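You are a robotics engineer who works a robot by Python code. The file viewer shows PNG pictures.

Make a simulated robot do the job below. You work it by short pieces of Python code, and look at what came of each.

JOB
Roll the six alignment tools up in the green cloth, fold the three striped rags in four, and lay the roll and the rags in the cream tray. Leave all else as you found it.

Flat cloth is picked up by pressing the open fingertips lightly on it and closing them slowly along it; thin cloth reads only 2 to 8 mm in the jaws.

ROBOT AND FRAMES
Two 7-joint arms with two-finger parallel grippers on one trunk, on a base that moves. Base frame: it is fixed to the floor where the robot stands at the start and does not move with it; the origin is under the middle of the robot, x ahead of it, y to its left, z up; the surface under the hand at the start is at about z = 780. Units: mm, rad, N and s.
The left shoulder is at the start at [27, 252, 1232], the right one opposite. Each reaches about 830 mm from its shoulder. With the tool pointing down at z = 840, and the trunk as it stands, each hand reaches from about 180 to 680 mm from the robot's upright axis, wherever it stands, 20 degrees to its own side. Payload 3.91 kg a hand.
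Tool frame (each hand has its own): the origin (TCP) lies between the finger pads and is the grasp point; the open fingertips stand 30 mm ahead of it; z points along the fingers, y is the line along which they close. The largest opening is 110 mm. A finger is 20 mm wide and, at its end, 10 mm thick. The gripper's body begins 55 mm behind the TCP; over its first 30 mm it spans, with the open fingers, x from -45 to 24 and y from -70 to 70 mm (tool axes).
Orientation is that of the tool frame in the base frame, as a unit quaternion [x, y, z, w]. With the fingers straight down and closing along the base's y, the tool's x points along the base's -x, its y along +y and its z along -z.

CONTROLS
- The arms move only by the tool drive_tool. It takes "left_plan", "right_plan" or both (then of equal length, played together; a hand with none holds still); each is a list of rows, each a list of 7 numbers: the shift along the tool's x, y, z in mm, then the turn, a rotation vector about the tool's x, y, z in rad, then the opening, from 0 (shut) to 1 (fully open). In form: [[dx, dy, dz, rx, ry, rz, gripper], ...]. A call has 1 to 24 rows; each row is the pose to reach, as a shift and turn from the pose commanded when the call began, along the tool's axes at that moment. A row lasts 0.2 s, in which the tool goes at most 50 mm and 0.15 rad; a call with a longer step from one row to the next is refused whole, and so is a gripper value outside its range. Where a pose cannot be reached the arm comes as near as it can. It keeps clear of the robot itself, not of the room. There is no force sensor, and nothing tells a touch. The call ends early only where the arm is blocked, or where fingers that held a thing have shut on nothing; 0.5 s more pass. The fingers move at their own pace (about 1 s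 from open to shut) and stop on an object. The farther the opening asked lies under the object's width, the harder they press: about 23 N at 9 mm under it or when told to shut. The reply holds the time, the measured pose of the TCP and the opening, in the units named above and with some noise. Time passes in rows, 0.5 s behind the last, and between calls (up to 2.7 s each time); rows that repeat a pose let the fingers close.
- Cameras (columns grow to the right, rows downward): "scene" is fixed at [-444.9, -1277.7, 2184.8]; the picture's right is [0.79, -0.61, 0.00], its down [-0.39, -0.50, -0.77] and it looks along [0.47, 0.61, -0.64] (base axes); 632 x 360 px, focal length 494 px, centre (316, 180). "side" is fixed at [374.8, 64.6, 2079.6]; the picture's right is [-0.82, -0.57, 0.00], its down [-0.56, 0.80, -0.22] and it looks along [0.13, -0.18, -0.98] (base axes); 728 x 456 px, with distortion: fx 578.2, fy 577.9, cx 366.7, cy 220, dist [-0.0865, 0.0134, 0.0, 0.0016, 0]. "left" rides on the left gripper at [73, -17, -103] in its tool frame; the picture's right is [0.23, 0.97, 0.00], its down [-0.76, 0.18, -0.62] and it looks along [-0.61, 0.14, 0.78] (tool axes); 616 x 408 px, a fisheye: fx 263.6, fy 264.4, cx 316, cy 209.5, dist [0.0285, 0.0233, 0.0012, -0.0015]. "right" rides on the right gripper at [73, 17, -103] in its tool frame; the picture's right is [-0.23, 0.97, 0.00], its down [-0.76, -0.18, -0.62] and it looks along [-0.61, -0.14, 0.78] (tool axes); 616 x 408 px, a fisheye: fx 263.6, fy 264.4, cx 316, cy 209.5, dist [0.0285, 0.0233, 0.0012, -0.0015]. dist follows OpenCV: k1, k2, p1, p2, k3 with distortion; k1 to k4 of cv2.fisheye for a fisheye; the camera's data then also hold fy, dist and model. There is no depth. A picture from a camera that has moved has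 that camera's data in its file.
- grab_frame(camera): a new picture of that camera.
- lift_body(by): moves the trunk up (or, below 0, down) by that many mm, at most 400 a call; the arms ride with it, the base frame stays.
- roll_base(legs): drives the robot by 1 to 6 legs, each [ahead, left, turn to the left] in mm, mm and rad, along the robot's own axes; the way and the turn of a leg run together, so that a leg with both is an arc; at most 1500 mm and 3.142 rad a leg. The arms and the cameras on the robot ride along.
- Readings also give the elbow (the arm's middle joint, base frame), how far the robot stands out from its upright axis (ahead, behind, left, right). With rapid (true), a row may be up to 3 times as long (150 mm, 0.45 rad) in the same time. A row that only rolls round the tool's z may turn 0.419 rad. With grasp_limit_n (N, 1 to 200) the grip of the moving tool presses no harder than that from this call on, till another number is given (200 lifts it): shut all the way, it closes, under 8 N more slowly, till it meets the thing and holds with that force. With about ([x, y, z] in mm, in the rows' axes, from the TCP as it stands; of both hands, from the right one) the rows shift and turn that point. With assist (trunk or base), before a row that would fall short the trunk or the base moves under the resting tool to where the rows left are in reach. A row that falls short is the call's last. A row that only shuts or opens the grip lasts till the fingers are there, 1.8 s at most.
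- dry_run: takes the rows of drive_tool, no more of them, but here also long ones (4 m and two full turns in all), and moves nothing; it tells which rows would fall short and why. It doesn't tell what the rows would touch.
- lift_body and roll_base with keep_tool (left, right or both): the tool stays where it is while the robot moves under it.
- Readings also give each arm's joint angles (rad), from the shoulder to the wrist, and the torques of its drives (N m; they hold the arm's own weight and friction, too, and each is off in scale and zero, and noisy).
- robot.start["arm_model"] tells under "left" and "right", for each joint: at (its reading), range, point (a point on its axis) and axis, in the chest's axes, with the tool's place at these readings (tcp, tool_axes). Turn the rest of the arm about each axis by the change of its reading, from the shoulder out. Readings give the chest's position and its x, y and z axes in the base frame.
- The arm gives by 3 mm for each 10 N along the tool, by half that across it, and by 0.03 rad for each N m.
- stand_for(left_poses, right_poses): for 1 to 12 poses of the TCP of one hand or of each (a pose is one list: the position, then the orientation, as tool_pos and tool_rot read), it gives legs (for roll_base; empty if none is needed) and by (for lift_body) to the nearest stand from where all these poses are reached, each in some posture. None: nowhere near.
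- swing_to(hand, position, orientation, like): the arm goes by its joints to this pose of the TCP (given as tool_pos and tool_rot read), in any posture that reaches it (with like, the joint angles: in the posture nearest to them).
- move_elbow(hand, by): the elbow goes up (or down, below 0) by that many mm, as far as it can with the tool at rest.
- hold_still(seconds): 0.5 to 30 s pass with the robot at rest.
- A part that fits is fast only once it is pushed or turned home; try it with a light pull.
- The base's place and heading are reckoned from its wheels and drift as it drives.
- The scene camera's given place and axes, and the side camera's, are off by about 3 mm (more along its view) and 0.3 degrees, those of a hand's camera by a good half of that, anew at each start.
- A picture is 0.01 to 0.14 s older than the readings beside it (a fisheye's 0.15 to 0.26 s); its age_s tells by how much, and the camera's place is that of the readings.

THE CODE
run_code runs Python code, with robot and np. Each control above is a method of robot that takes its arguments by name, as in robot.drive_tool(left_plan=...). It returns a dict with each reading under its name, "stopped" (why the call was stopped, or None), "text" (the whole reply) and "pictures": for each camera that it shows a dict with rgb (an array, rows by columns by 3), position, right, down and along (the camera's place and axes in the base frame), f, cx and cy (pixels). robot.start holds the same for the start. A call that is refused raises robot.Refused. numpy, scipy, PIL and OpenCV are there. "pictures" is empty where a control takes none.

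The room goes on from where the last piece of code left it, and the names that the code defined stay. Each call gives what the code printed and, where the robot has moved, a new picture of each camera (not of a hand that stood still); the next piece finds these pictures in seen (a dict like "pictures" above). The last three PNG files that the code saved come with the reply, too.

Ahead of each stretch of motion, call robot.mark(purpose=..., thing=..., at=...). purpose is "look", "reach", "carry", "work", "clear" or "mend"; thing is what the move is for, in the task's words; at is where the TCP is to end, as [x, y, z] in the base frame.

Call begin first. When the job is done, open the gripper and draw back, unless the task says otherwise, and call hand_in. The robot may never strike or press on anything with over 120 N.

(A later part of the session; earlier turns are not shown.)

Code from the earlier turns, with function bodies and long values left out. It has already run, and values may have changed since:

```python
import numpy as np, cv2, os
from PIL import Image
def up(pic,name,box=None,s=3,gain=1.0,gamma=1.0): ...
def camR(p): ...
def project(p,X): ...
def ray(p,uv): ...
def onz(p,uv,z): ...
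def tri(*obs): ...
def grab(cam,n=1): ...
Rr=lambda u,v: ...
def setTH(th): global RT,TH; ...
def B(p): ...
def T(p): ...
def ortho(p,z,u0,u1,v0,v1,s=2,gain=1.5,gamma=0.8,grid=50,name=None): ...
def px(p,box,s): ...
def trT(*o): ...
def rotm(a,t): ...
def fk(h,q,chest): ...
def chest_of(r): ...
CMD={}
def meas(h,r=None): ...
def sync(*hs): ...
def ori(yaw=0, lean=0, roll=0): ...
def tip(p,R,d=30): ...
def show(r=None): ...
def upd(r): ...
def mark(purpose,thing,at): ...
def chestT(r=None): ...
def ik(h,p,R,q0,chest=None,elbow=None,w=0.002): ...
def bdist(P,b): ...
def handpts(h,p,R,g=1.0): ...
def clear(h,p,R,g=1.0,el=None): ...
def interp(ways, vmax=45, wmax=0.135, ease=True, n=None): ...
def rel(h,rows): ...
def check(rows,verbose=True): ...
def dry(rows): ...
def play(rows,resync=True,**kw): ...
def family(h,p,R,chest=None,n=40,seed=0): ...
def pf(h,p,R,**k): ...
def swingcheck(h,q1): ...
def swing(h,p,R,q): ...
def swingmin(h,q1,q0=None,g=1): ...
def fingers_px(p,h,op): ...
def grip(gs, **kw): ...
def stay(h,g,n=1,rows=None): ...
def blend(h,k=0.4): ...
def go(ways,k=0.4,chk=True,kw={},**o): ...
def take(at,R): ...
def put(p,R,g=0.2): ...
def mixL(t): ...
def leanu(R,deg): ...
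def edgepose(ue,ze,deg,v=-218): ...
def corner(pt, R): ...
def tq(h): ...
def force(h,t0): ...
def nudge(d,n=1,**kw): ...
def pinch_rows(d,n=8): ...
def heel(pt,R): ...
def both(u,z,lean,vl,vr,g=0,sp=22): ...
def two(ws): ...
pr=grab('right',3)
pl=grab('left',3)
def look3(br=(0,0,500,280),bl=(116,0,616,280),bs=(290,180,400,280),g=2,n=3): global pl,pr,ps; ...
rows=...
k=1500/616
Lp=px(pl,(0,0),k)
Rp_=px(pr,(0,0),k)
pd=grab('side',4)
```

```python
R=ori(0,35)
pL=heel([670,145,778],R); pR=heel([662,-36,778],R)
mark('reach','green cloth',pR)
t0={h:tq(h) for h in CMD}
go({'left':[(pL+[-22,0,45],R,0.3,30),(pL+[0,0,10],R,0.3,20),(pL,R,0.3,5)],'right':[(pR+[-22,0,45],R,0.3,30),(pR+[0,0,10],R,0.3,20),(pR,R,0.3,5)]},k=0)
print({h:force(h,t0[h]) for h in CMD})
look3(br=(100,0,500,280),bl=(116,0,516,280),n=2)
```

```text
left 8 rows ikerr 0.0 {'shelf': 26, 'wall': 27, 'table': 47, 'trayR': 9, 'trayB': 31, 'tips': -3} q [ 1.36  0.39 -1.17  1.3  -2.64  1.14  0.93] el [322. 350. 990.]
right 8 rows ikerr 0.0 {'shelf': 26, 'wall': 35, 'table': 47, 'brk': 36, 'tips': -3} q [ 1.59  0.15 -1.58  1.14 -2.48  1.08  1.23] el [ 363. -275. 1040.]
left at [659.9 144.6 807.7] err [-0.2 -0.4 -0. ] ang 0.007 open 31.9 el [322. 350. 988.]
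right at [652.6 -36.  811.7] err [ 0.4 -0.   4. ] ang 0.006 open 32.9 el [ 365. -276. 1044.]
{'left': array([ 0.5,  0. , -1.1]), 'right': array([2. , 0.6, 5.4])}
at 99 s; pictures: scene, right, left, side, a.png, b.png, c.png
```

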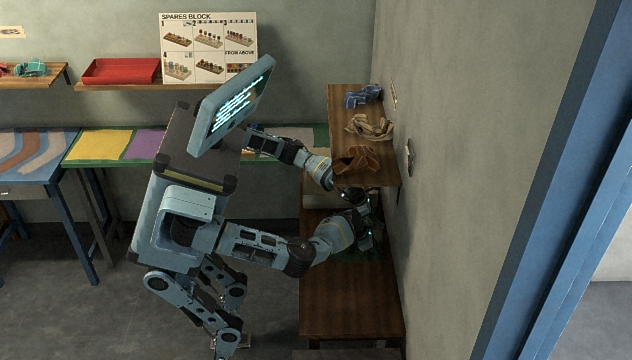

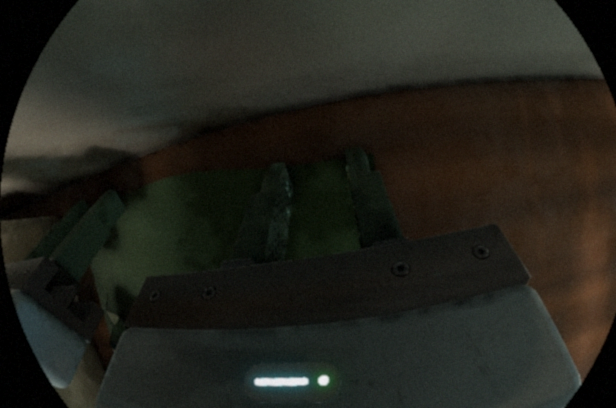

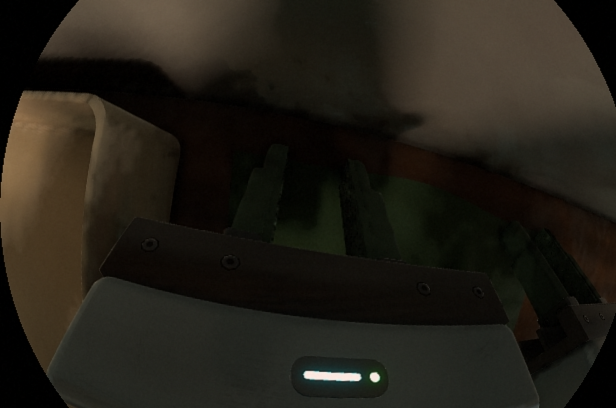

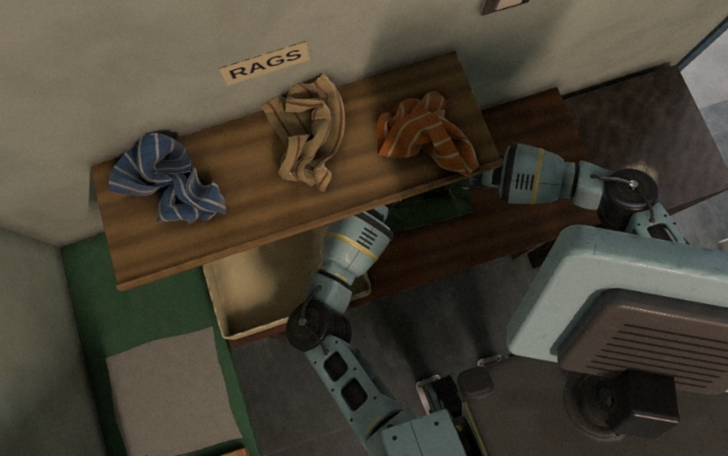

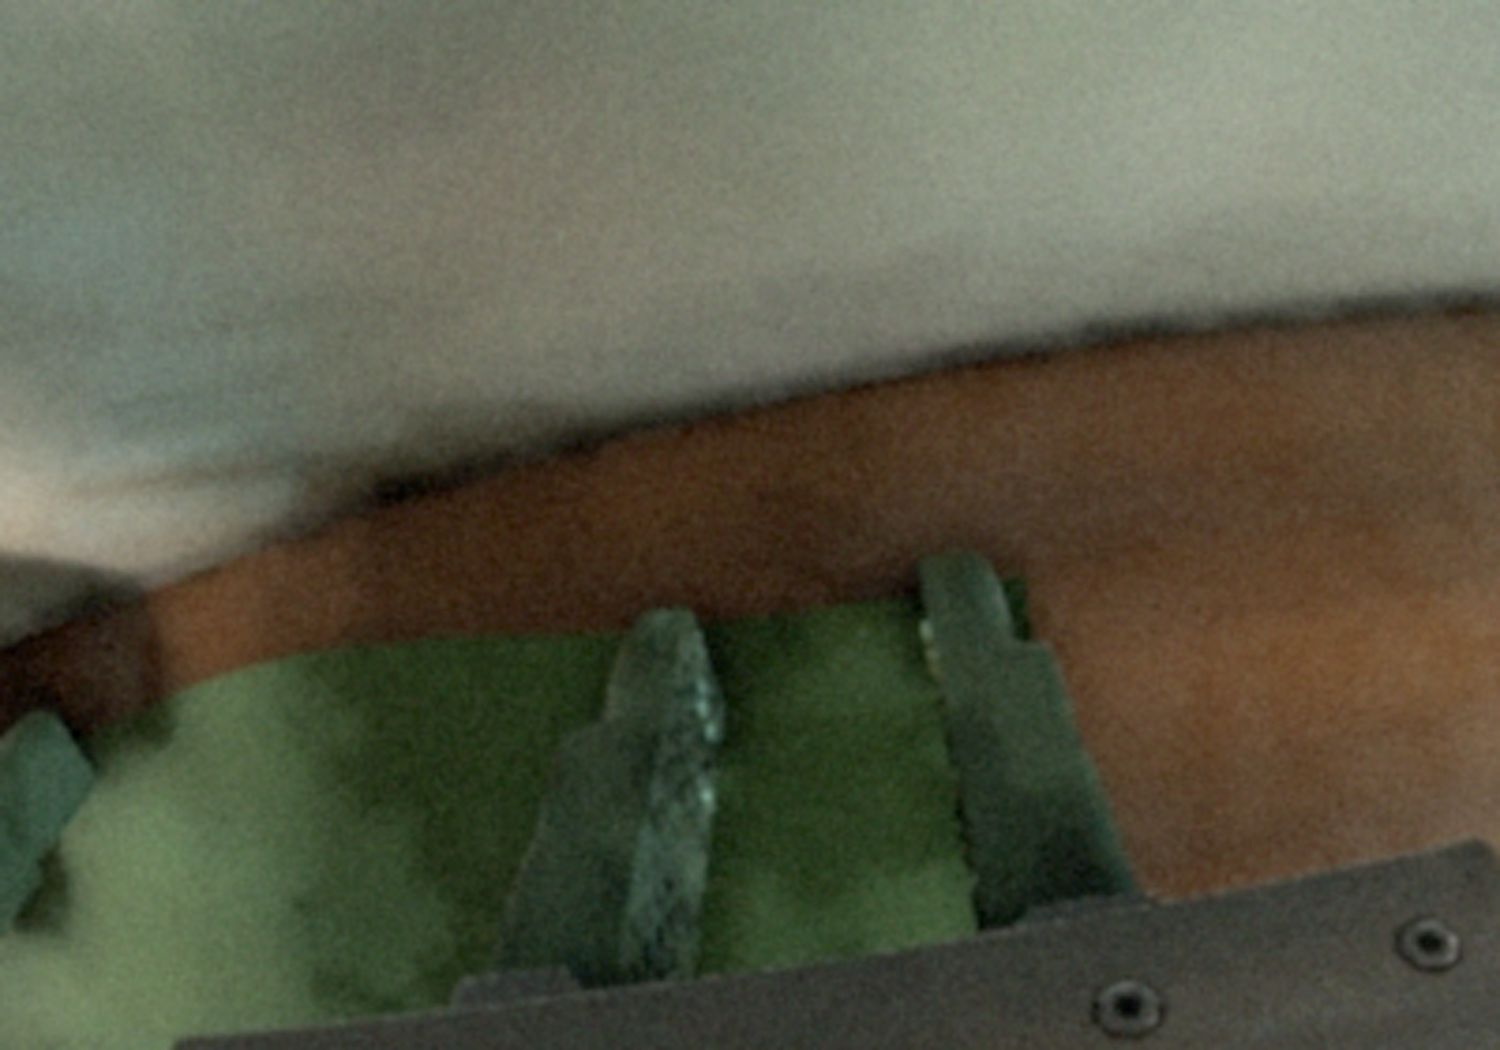

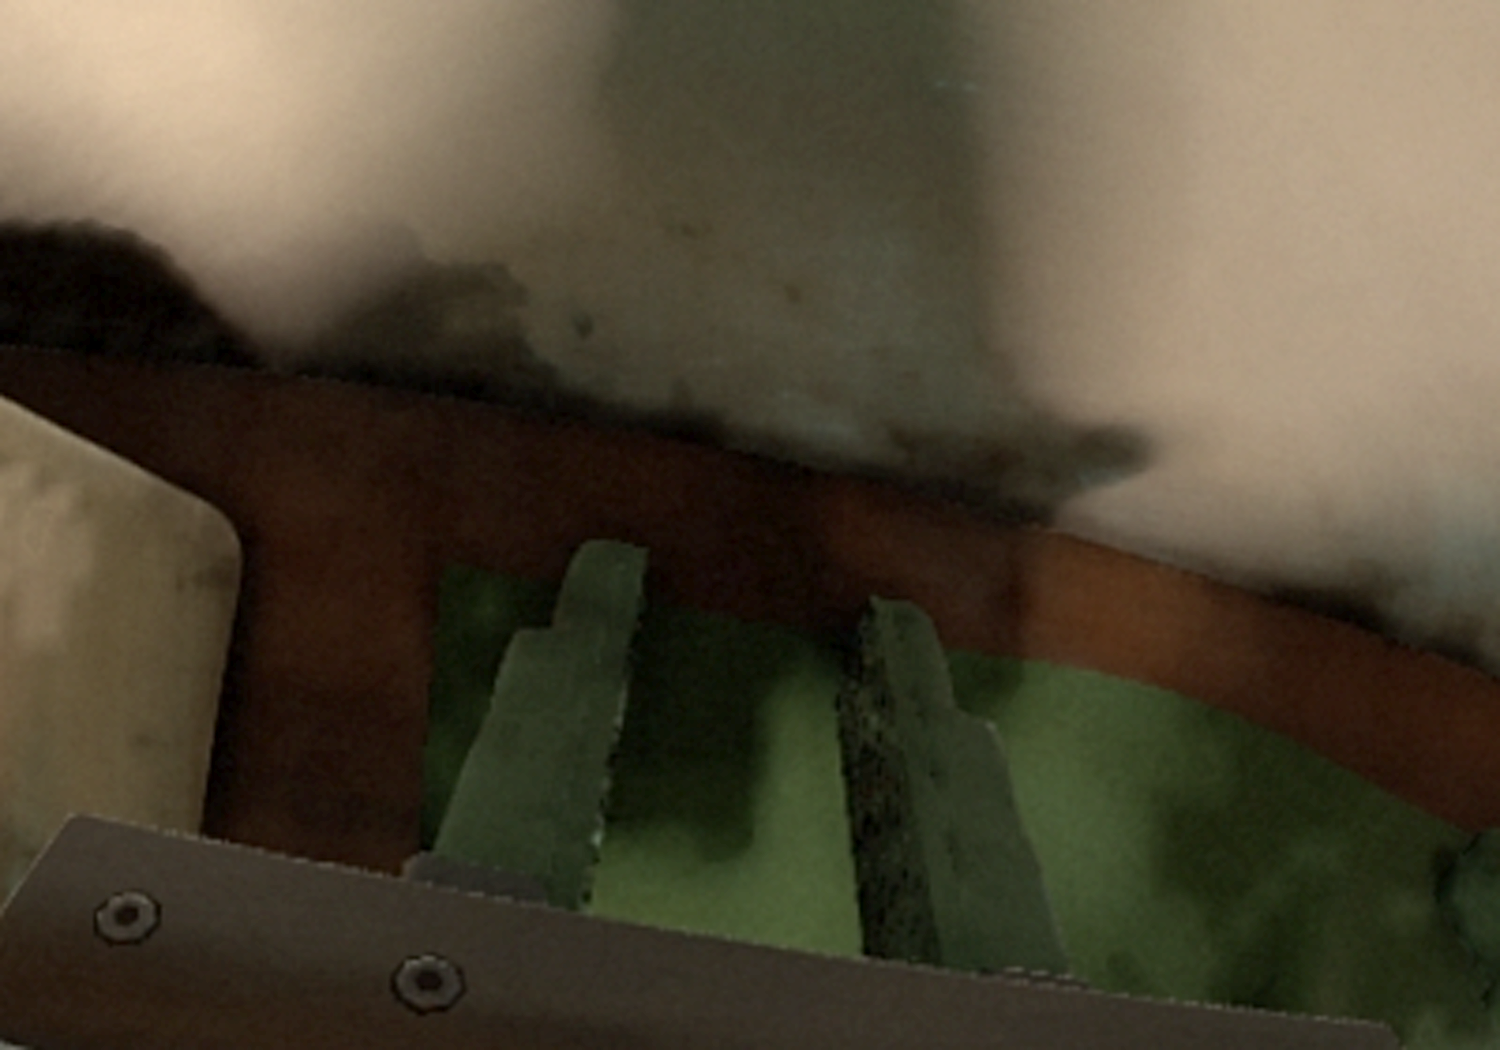

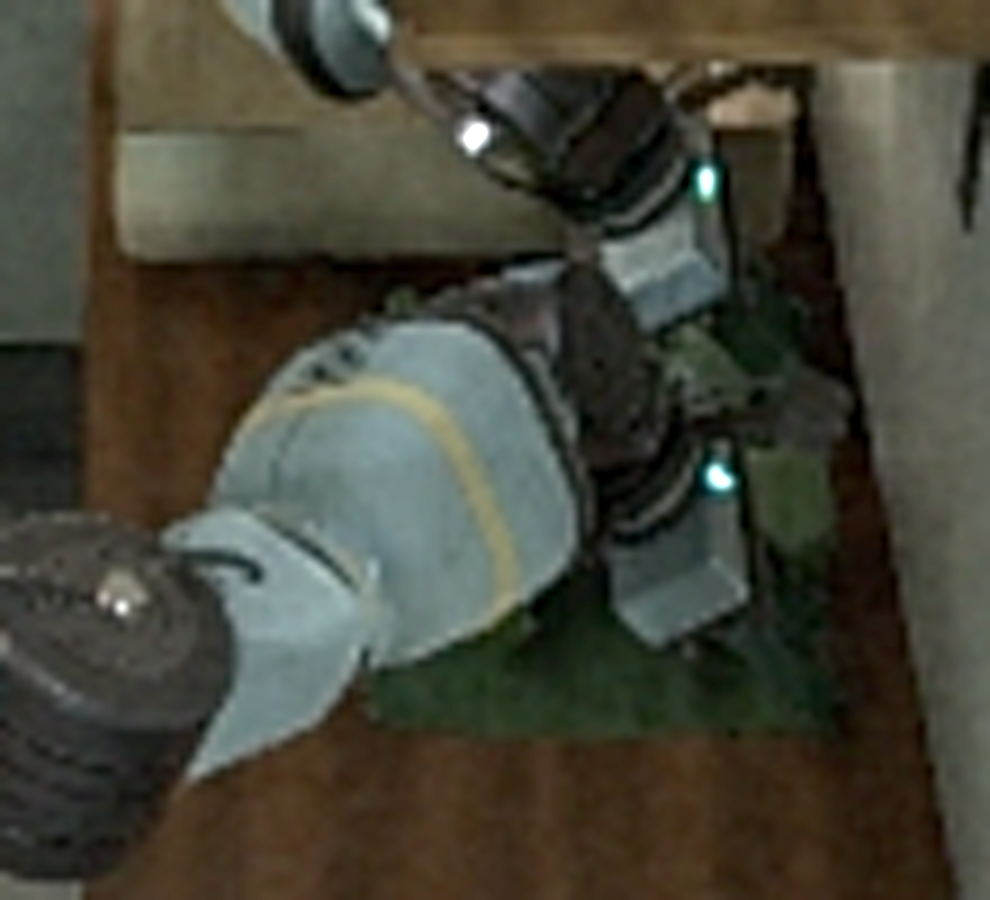

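```python
r=nudge({'left':[0,0,-4.5],'right':[0,0,1]})
e=meas('left')[0][2]-CMD['left'][0][2]
if e<1.6: nudge({'left':[0,0,-(2.8-e)]}); e=meas('left')[0][2]-CMD['left'][0][2]
if e>1.5:
    rows=pinch_rows({'right':[0,11,0.5],'left':[0,-11,0.5]},n=6)
    mark('work','green cloth',rows['right'][-1][0])
    play(rows,resync=False)
    look3(br=(100,0,500,280),bl=(116,0,516,280),n=2)
```

```text
left at [659.7 144.5 806.9] err [-0.5 -0.5  3.7] ang 0.005 open 31.9 el [321. 349. 987.]
right at [652.6 -36.  811.7] err [ 0.4 -0.   3. ] ang 0.006 open 32.9 el [ 365. -276. 1044.]
{'left': array([-2.6,  1.7,  6.5]), 'right': array([-1.4, -1.4,  5.2])}
right at [652.  -25.9 811.8] err [-0.1 -0.9  2.6] ang 0.005 open 1.6 el [ 365. -266. 1044.]
left at [659.7 134.2 807. ] err [-0.5  0.2  3.3] ang 0.011 open 1.8 el [323. 343. 986.]
at 101 s; pictures: scene, right, left, side, a.png, b.png, c.png
```

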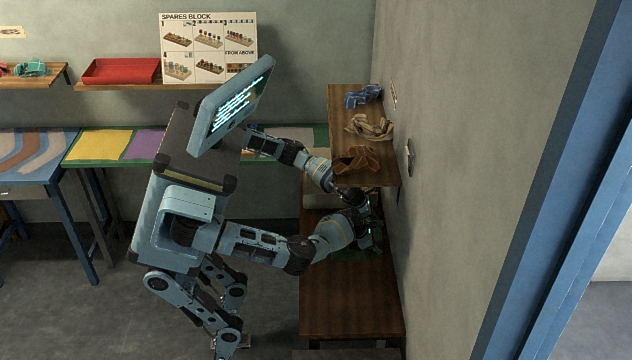

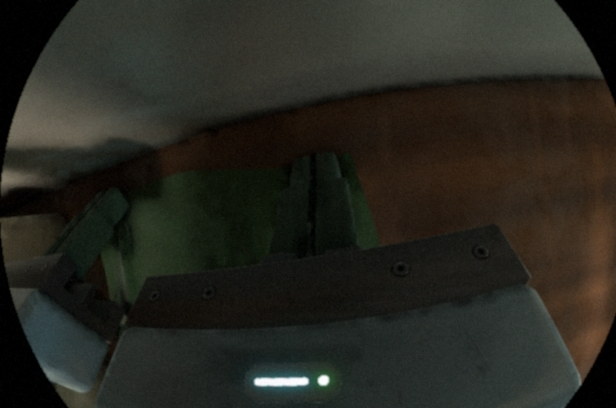

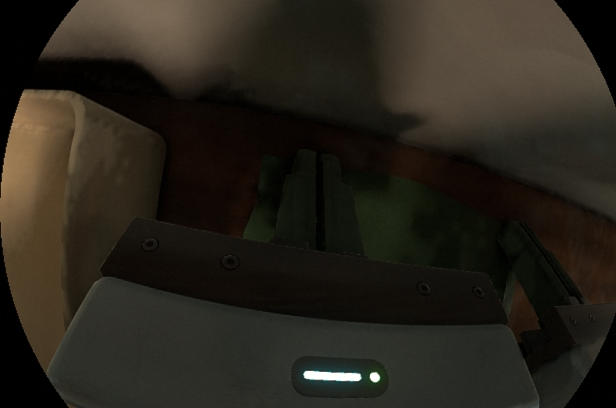

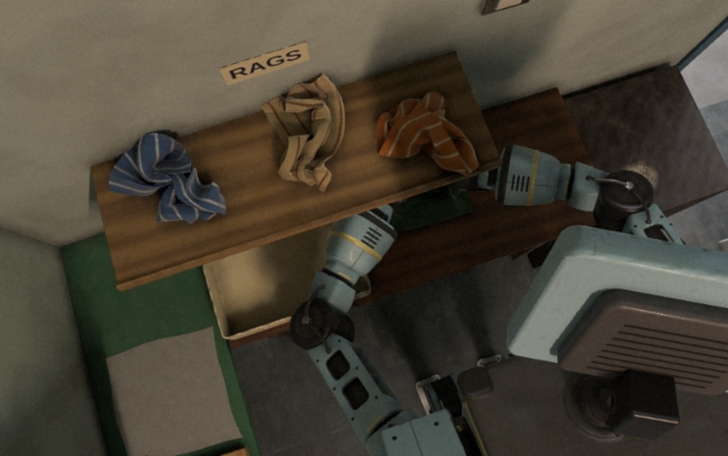

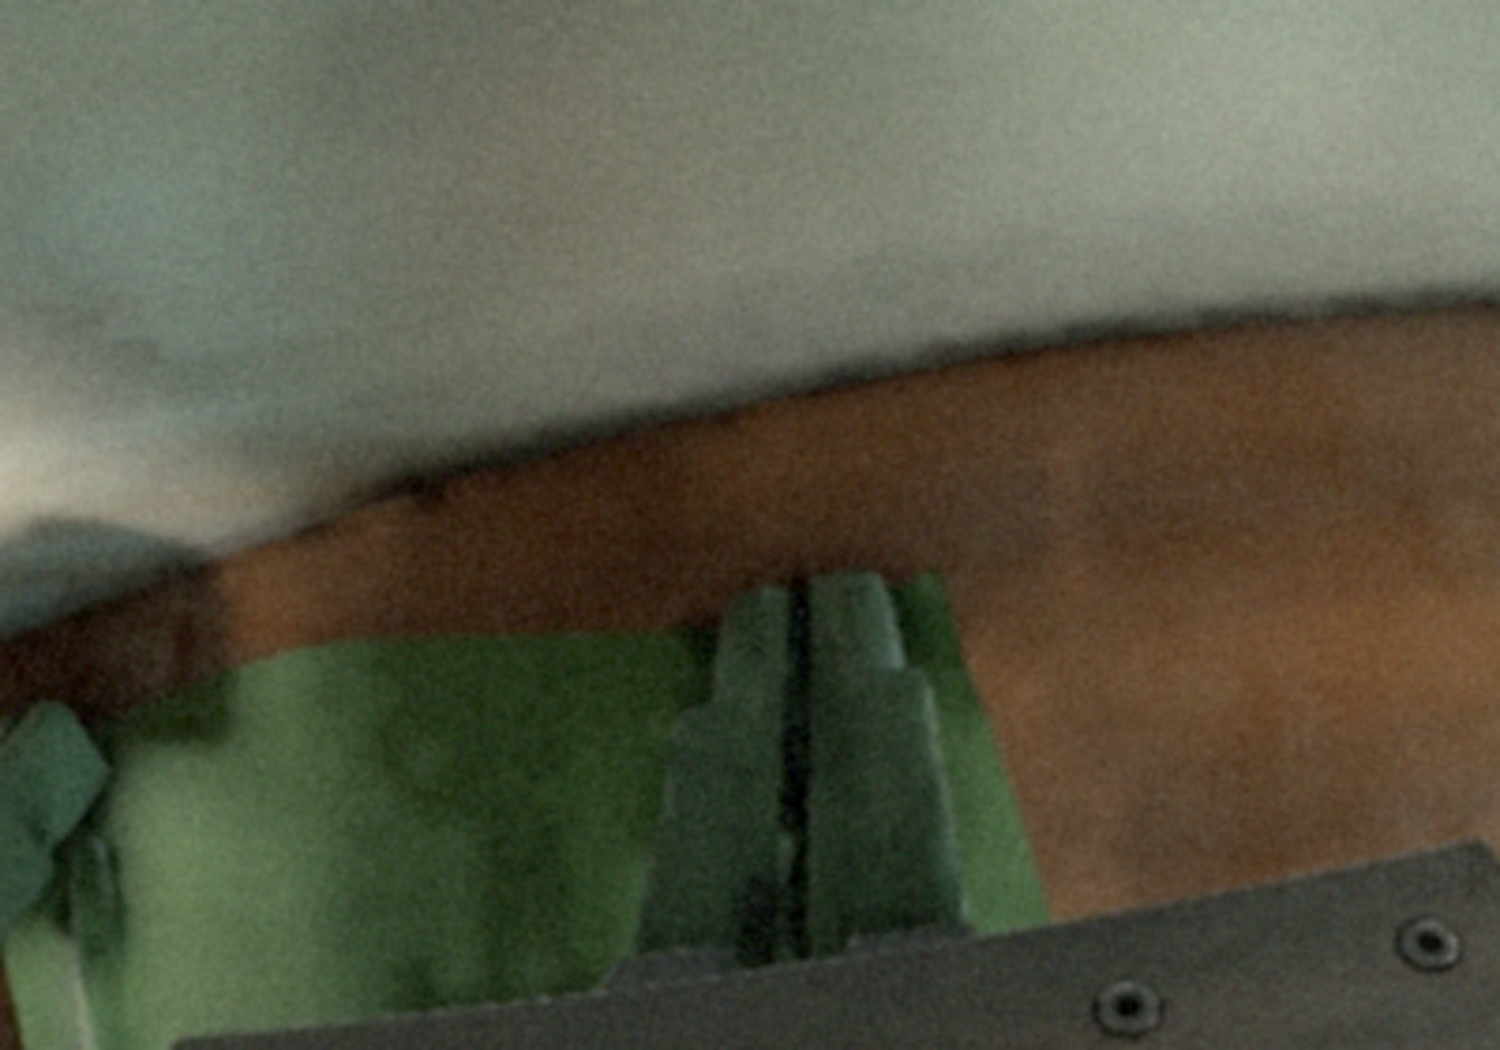

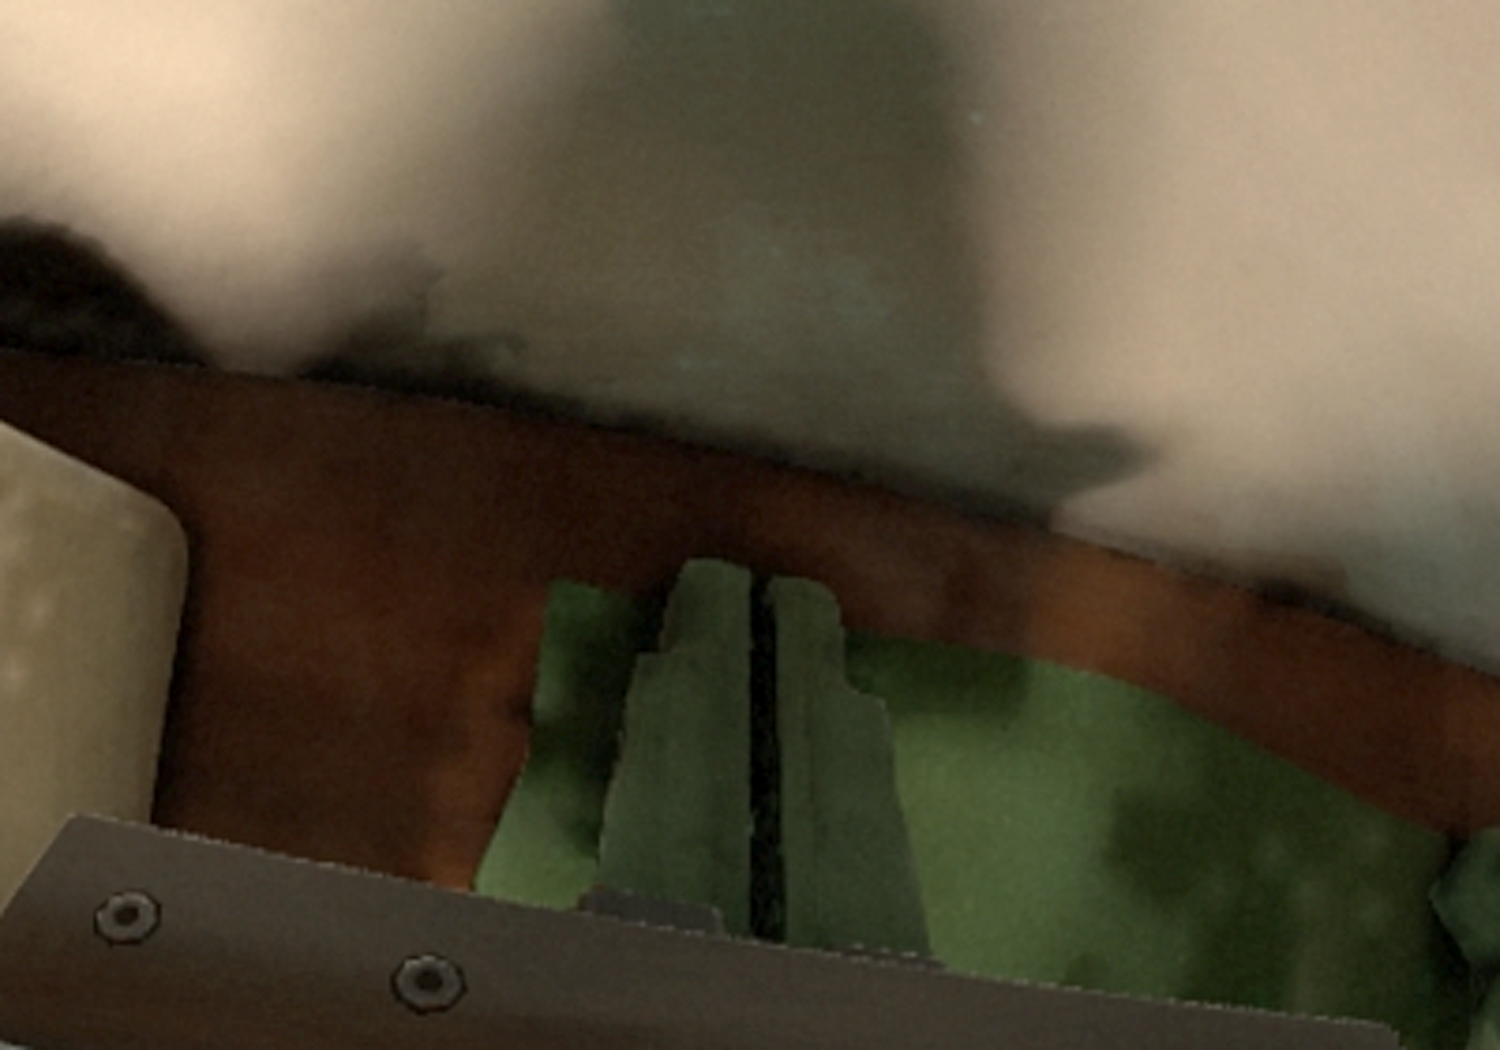

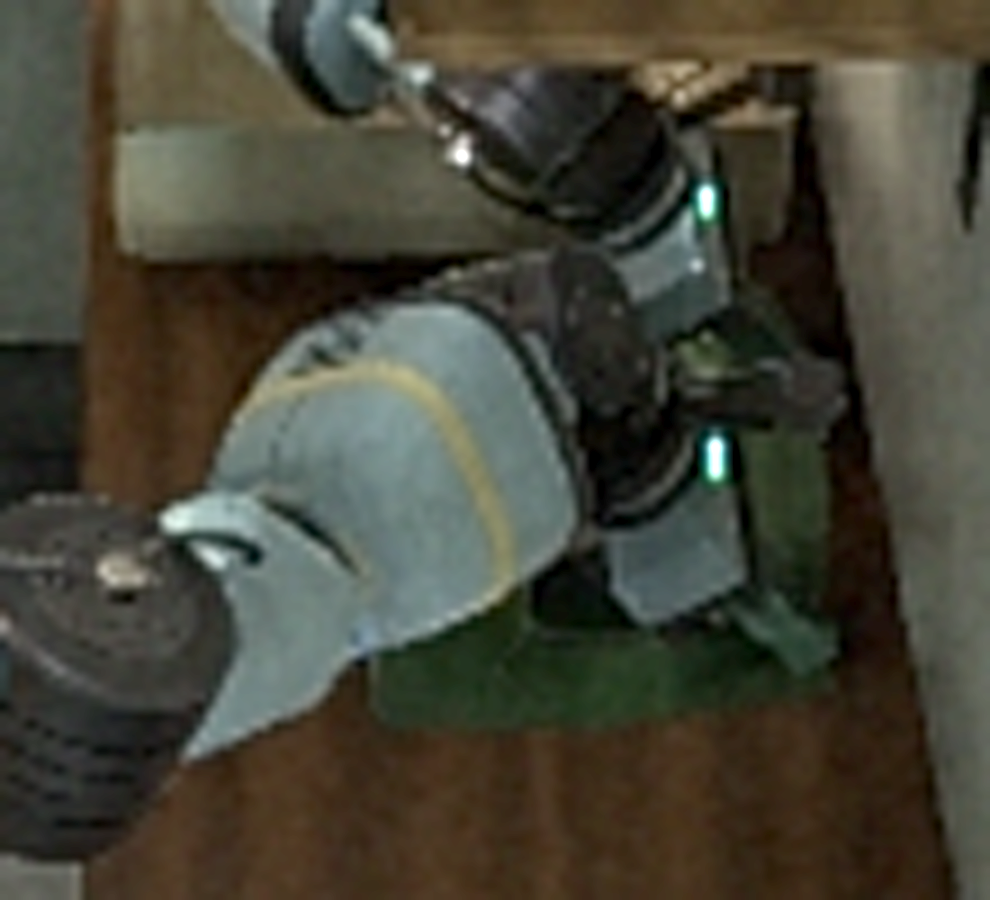

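```python
mark('work','green cloth',both(495,838,38,134,-25)[1][0])
go(two([both(655,803,35,134,-25),both(615,845,35,134,-25),both(555,858,36,134,-25),both(495,838,38,134,-25)]))
look3(br=(0,0,500,280),bl=(116,0,616,280),n=3)
```

```text
left 11 rows ikerr 0.0 {'shelf': 23, 'wall': 32, 'table': 53, 'trayR': 20, 'trayF': 46, 'trayB': 41, 'tips': 4} q [ 1.2   0.63 -1.2   2.13 -2.8   1.58  1.25] el [268. 423. 973.]
right 11 rows ikerr 0.0 {'shelf': 23, 'wall': 37, 'table': 56, 'brk': 34, 'tips': 7} q [ 1.61  0.33 -1.65  1.93 -2.63  1.56  1.65] el [ 355. -332. 1047.]
left at [483.3 134.3 866.9] err [-0.3  0.3 -0.3] ang 0.004 open 1.8 el [269. 425. 975.]
right at [482.9 -25.2 867.6] err [-0.7 -0.2  0.4] ang 0.004 open 1.6 el [ 354. -332. 1045.]
at 104 s; pictures: scene, right, left, side, a.png, b.png, c.png
```

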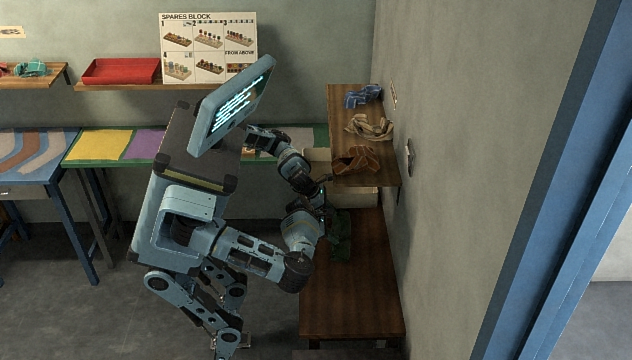

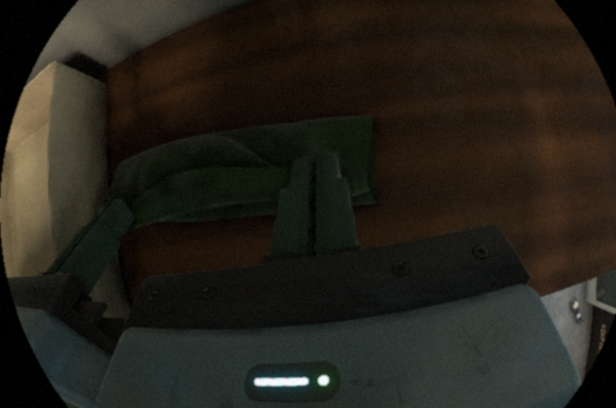

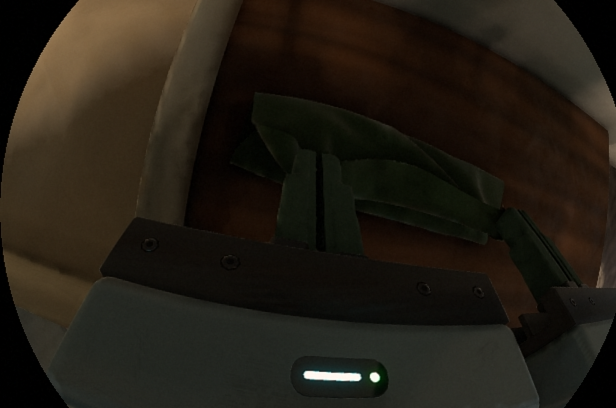

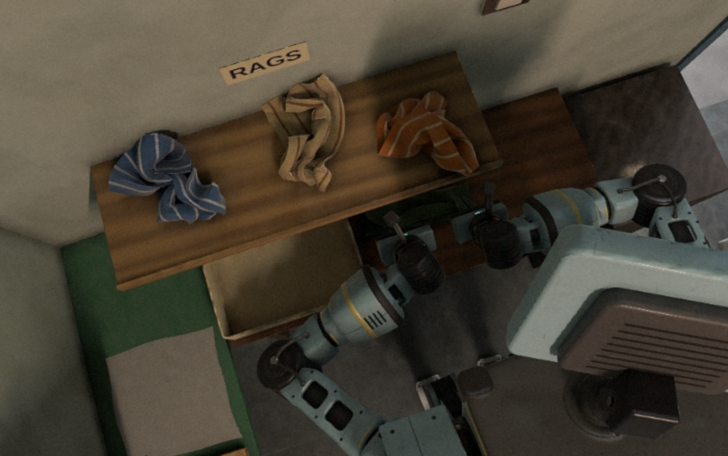

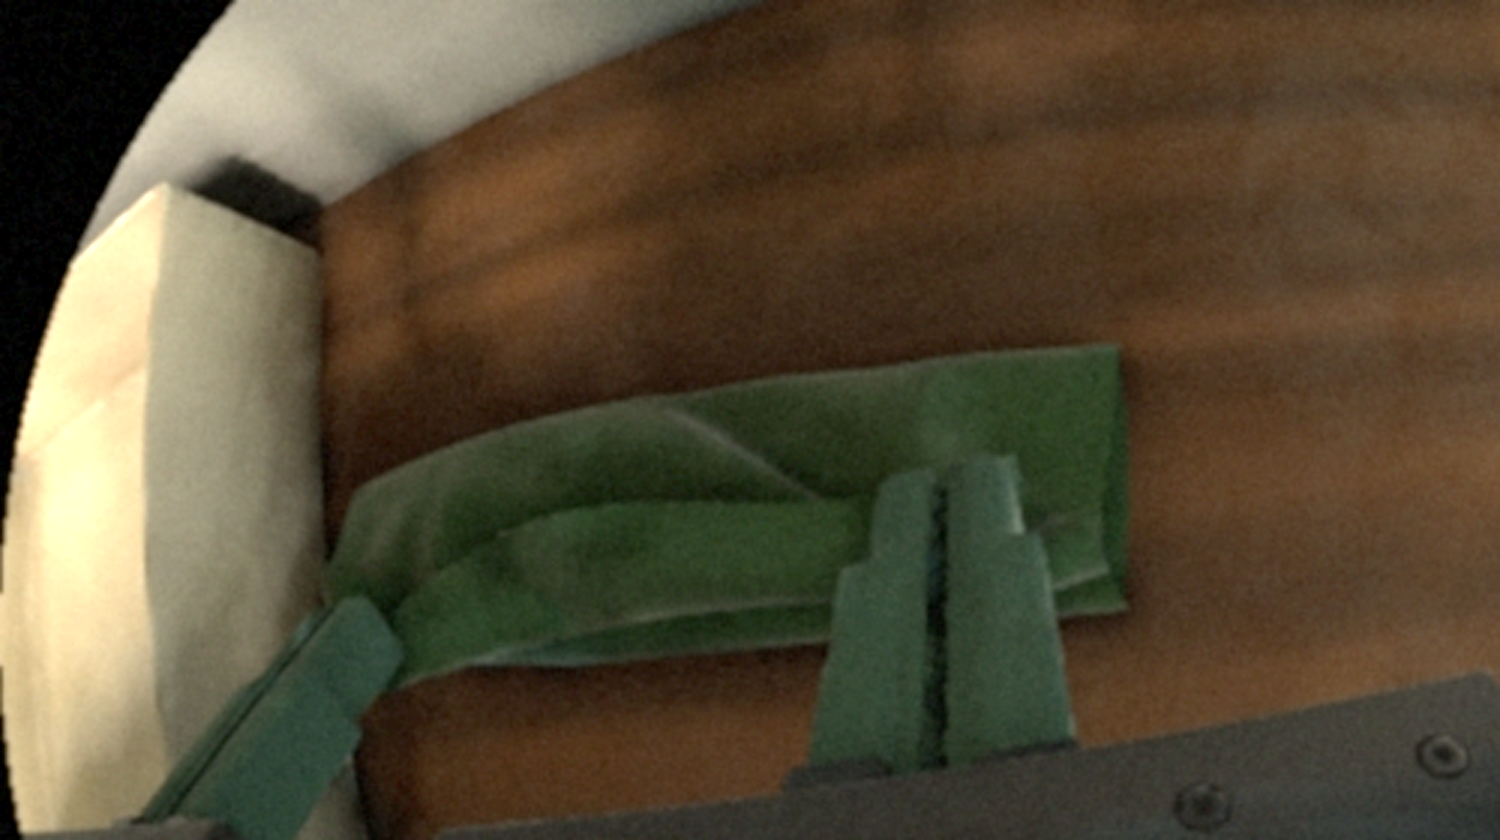

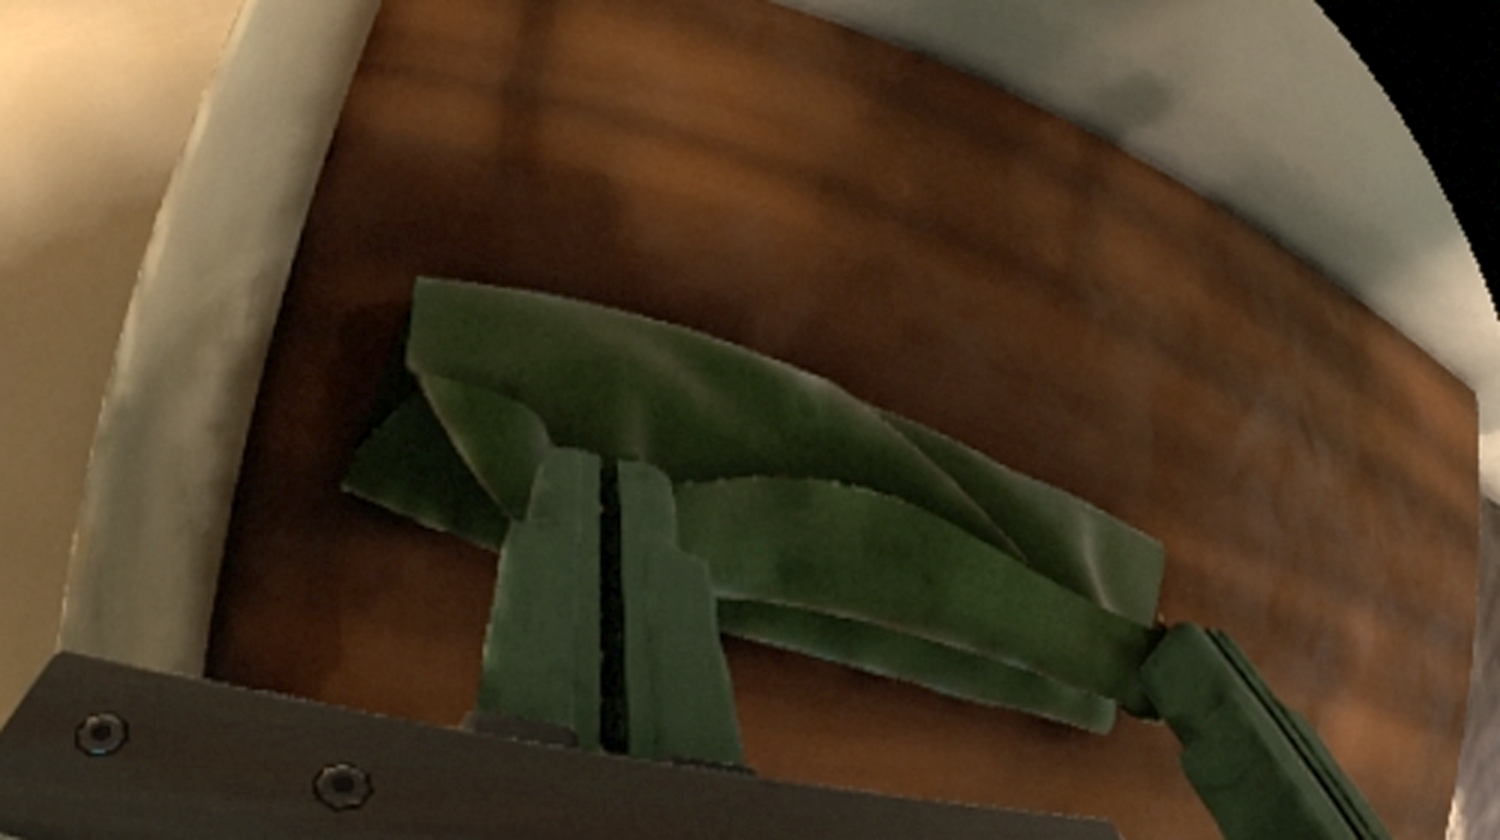

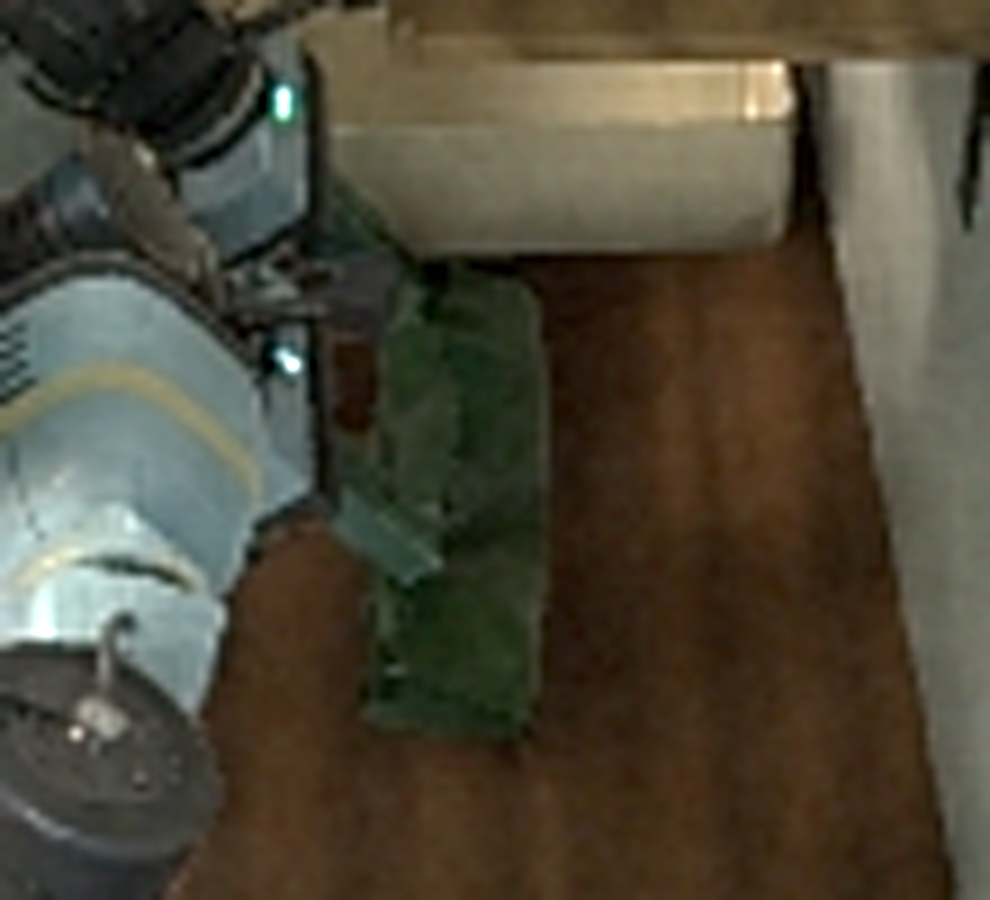

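```python
def olook(z=795,u0=360,u1=620,v0=-100,v1=240,s=4,g=2.2,n=3):
    global pr,pl,ps
    pr=grab('right',n); pl=grab('left',n); ps=grab('scene',n)
    ortho(pr,z,u0,u1,v0,v1,s=s,name='a.png',gain=g);ortho(pl,z,u0,u1,v0,v1,s=s,name='b.png',gain=g)
    up(ps,'c.png',box=(290,180,400,280),s=9,gain=1.6,gamma=0.8)
a=ortho(pr,795,400,620,-100,240,s=2,gain=2.2);b=ortho(pl,795,400,620,-100,240,s=2,gain=2.2)
mark('work','green cloth',both(448,812,45,134,-25)[1][0])
go(two([both(470,826,42,134,-25,sp=12),both(448,812,45,134,-25,sp=9)]))
olook()
Image.fromarray(np.hstack([a,b])).save('d.png'); up(ps,'c.png',box=(290,180,400,280),s=9,gain=1.6,gamma=0.8)
Image.fromarray(np.vstack([np.hstack([a,b]),np.hstack([ortho(pr,795,400,620,-100,240,s=2,gain=2.2),ortho(pl,795,400,620,-100,240,s=2,gain=2.2)])])).save('d.png')
```

```text
left 7 rows ikerr 0.0 {'trayR': 20, 'trayF': 20, 'tips': 31} q [ 1.91  0.52 -2.23  2.25 -2.84  1.44  2.12] el [ 356.  395. 1128.]
right 7 rows ikerr 0.0 {'tips': 31} q [ 1.59  0.3  -1.84  2.05 -2.84  1.65  1.86] el [ 353. -323. 1034.]
left at [433.4 133.8 839.1] err [ 0.2 -0.2 -0.5] ang 0.005 open 1.8 el [ 349.  406. 1112.]
right at [433.6 -25.1 839.9] err [ 0.5 -0.1  0.3] ang 0.005 open 1.6 el [ 363. -317. 1055.]
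at 107 s; pictures: scene, right, left, side, b.png, c.png, d.png
```

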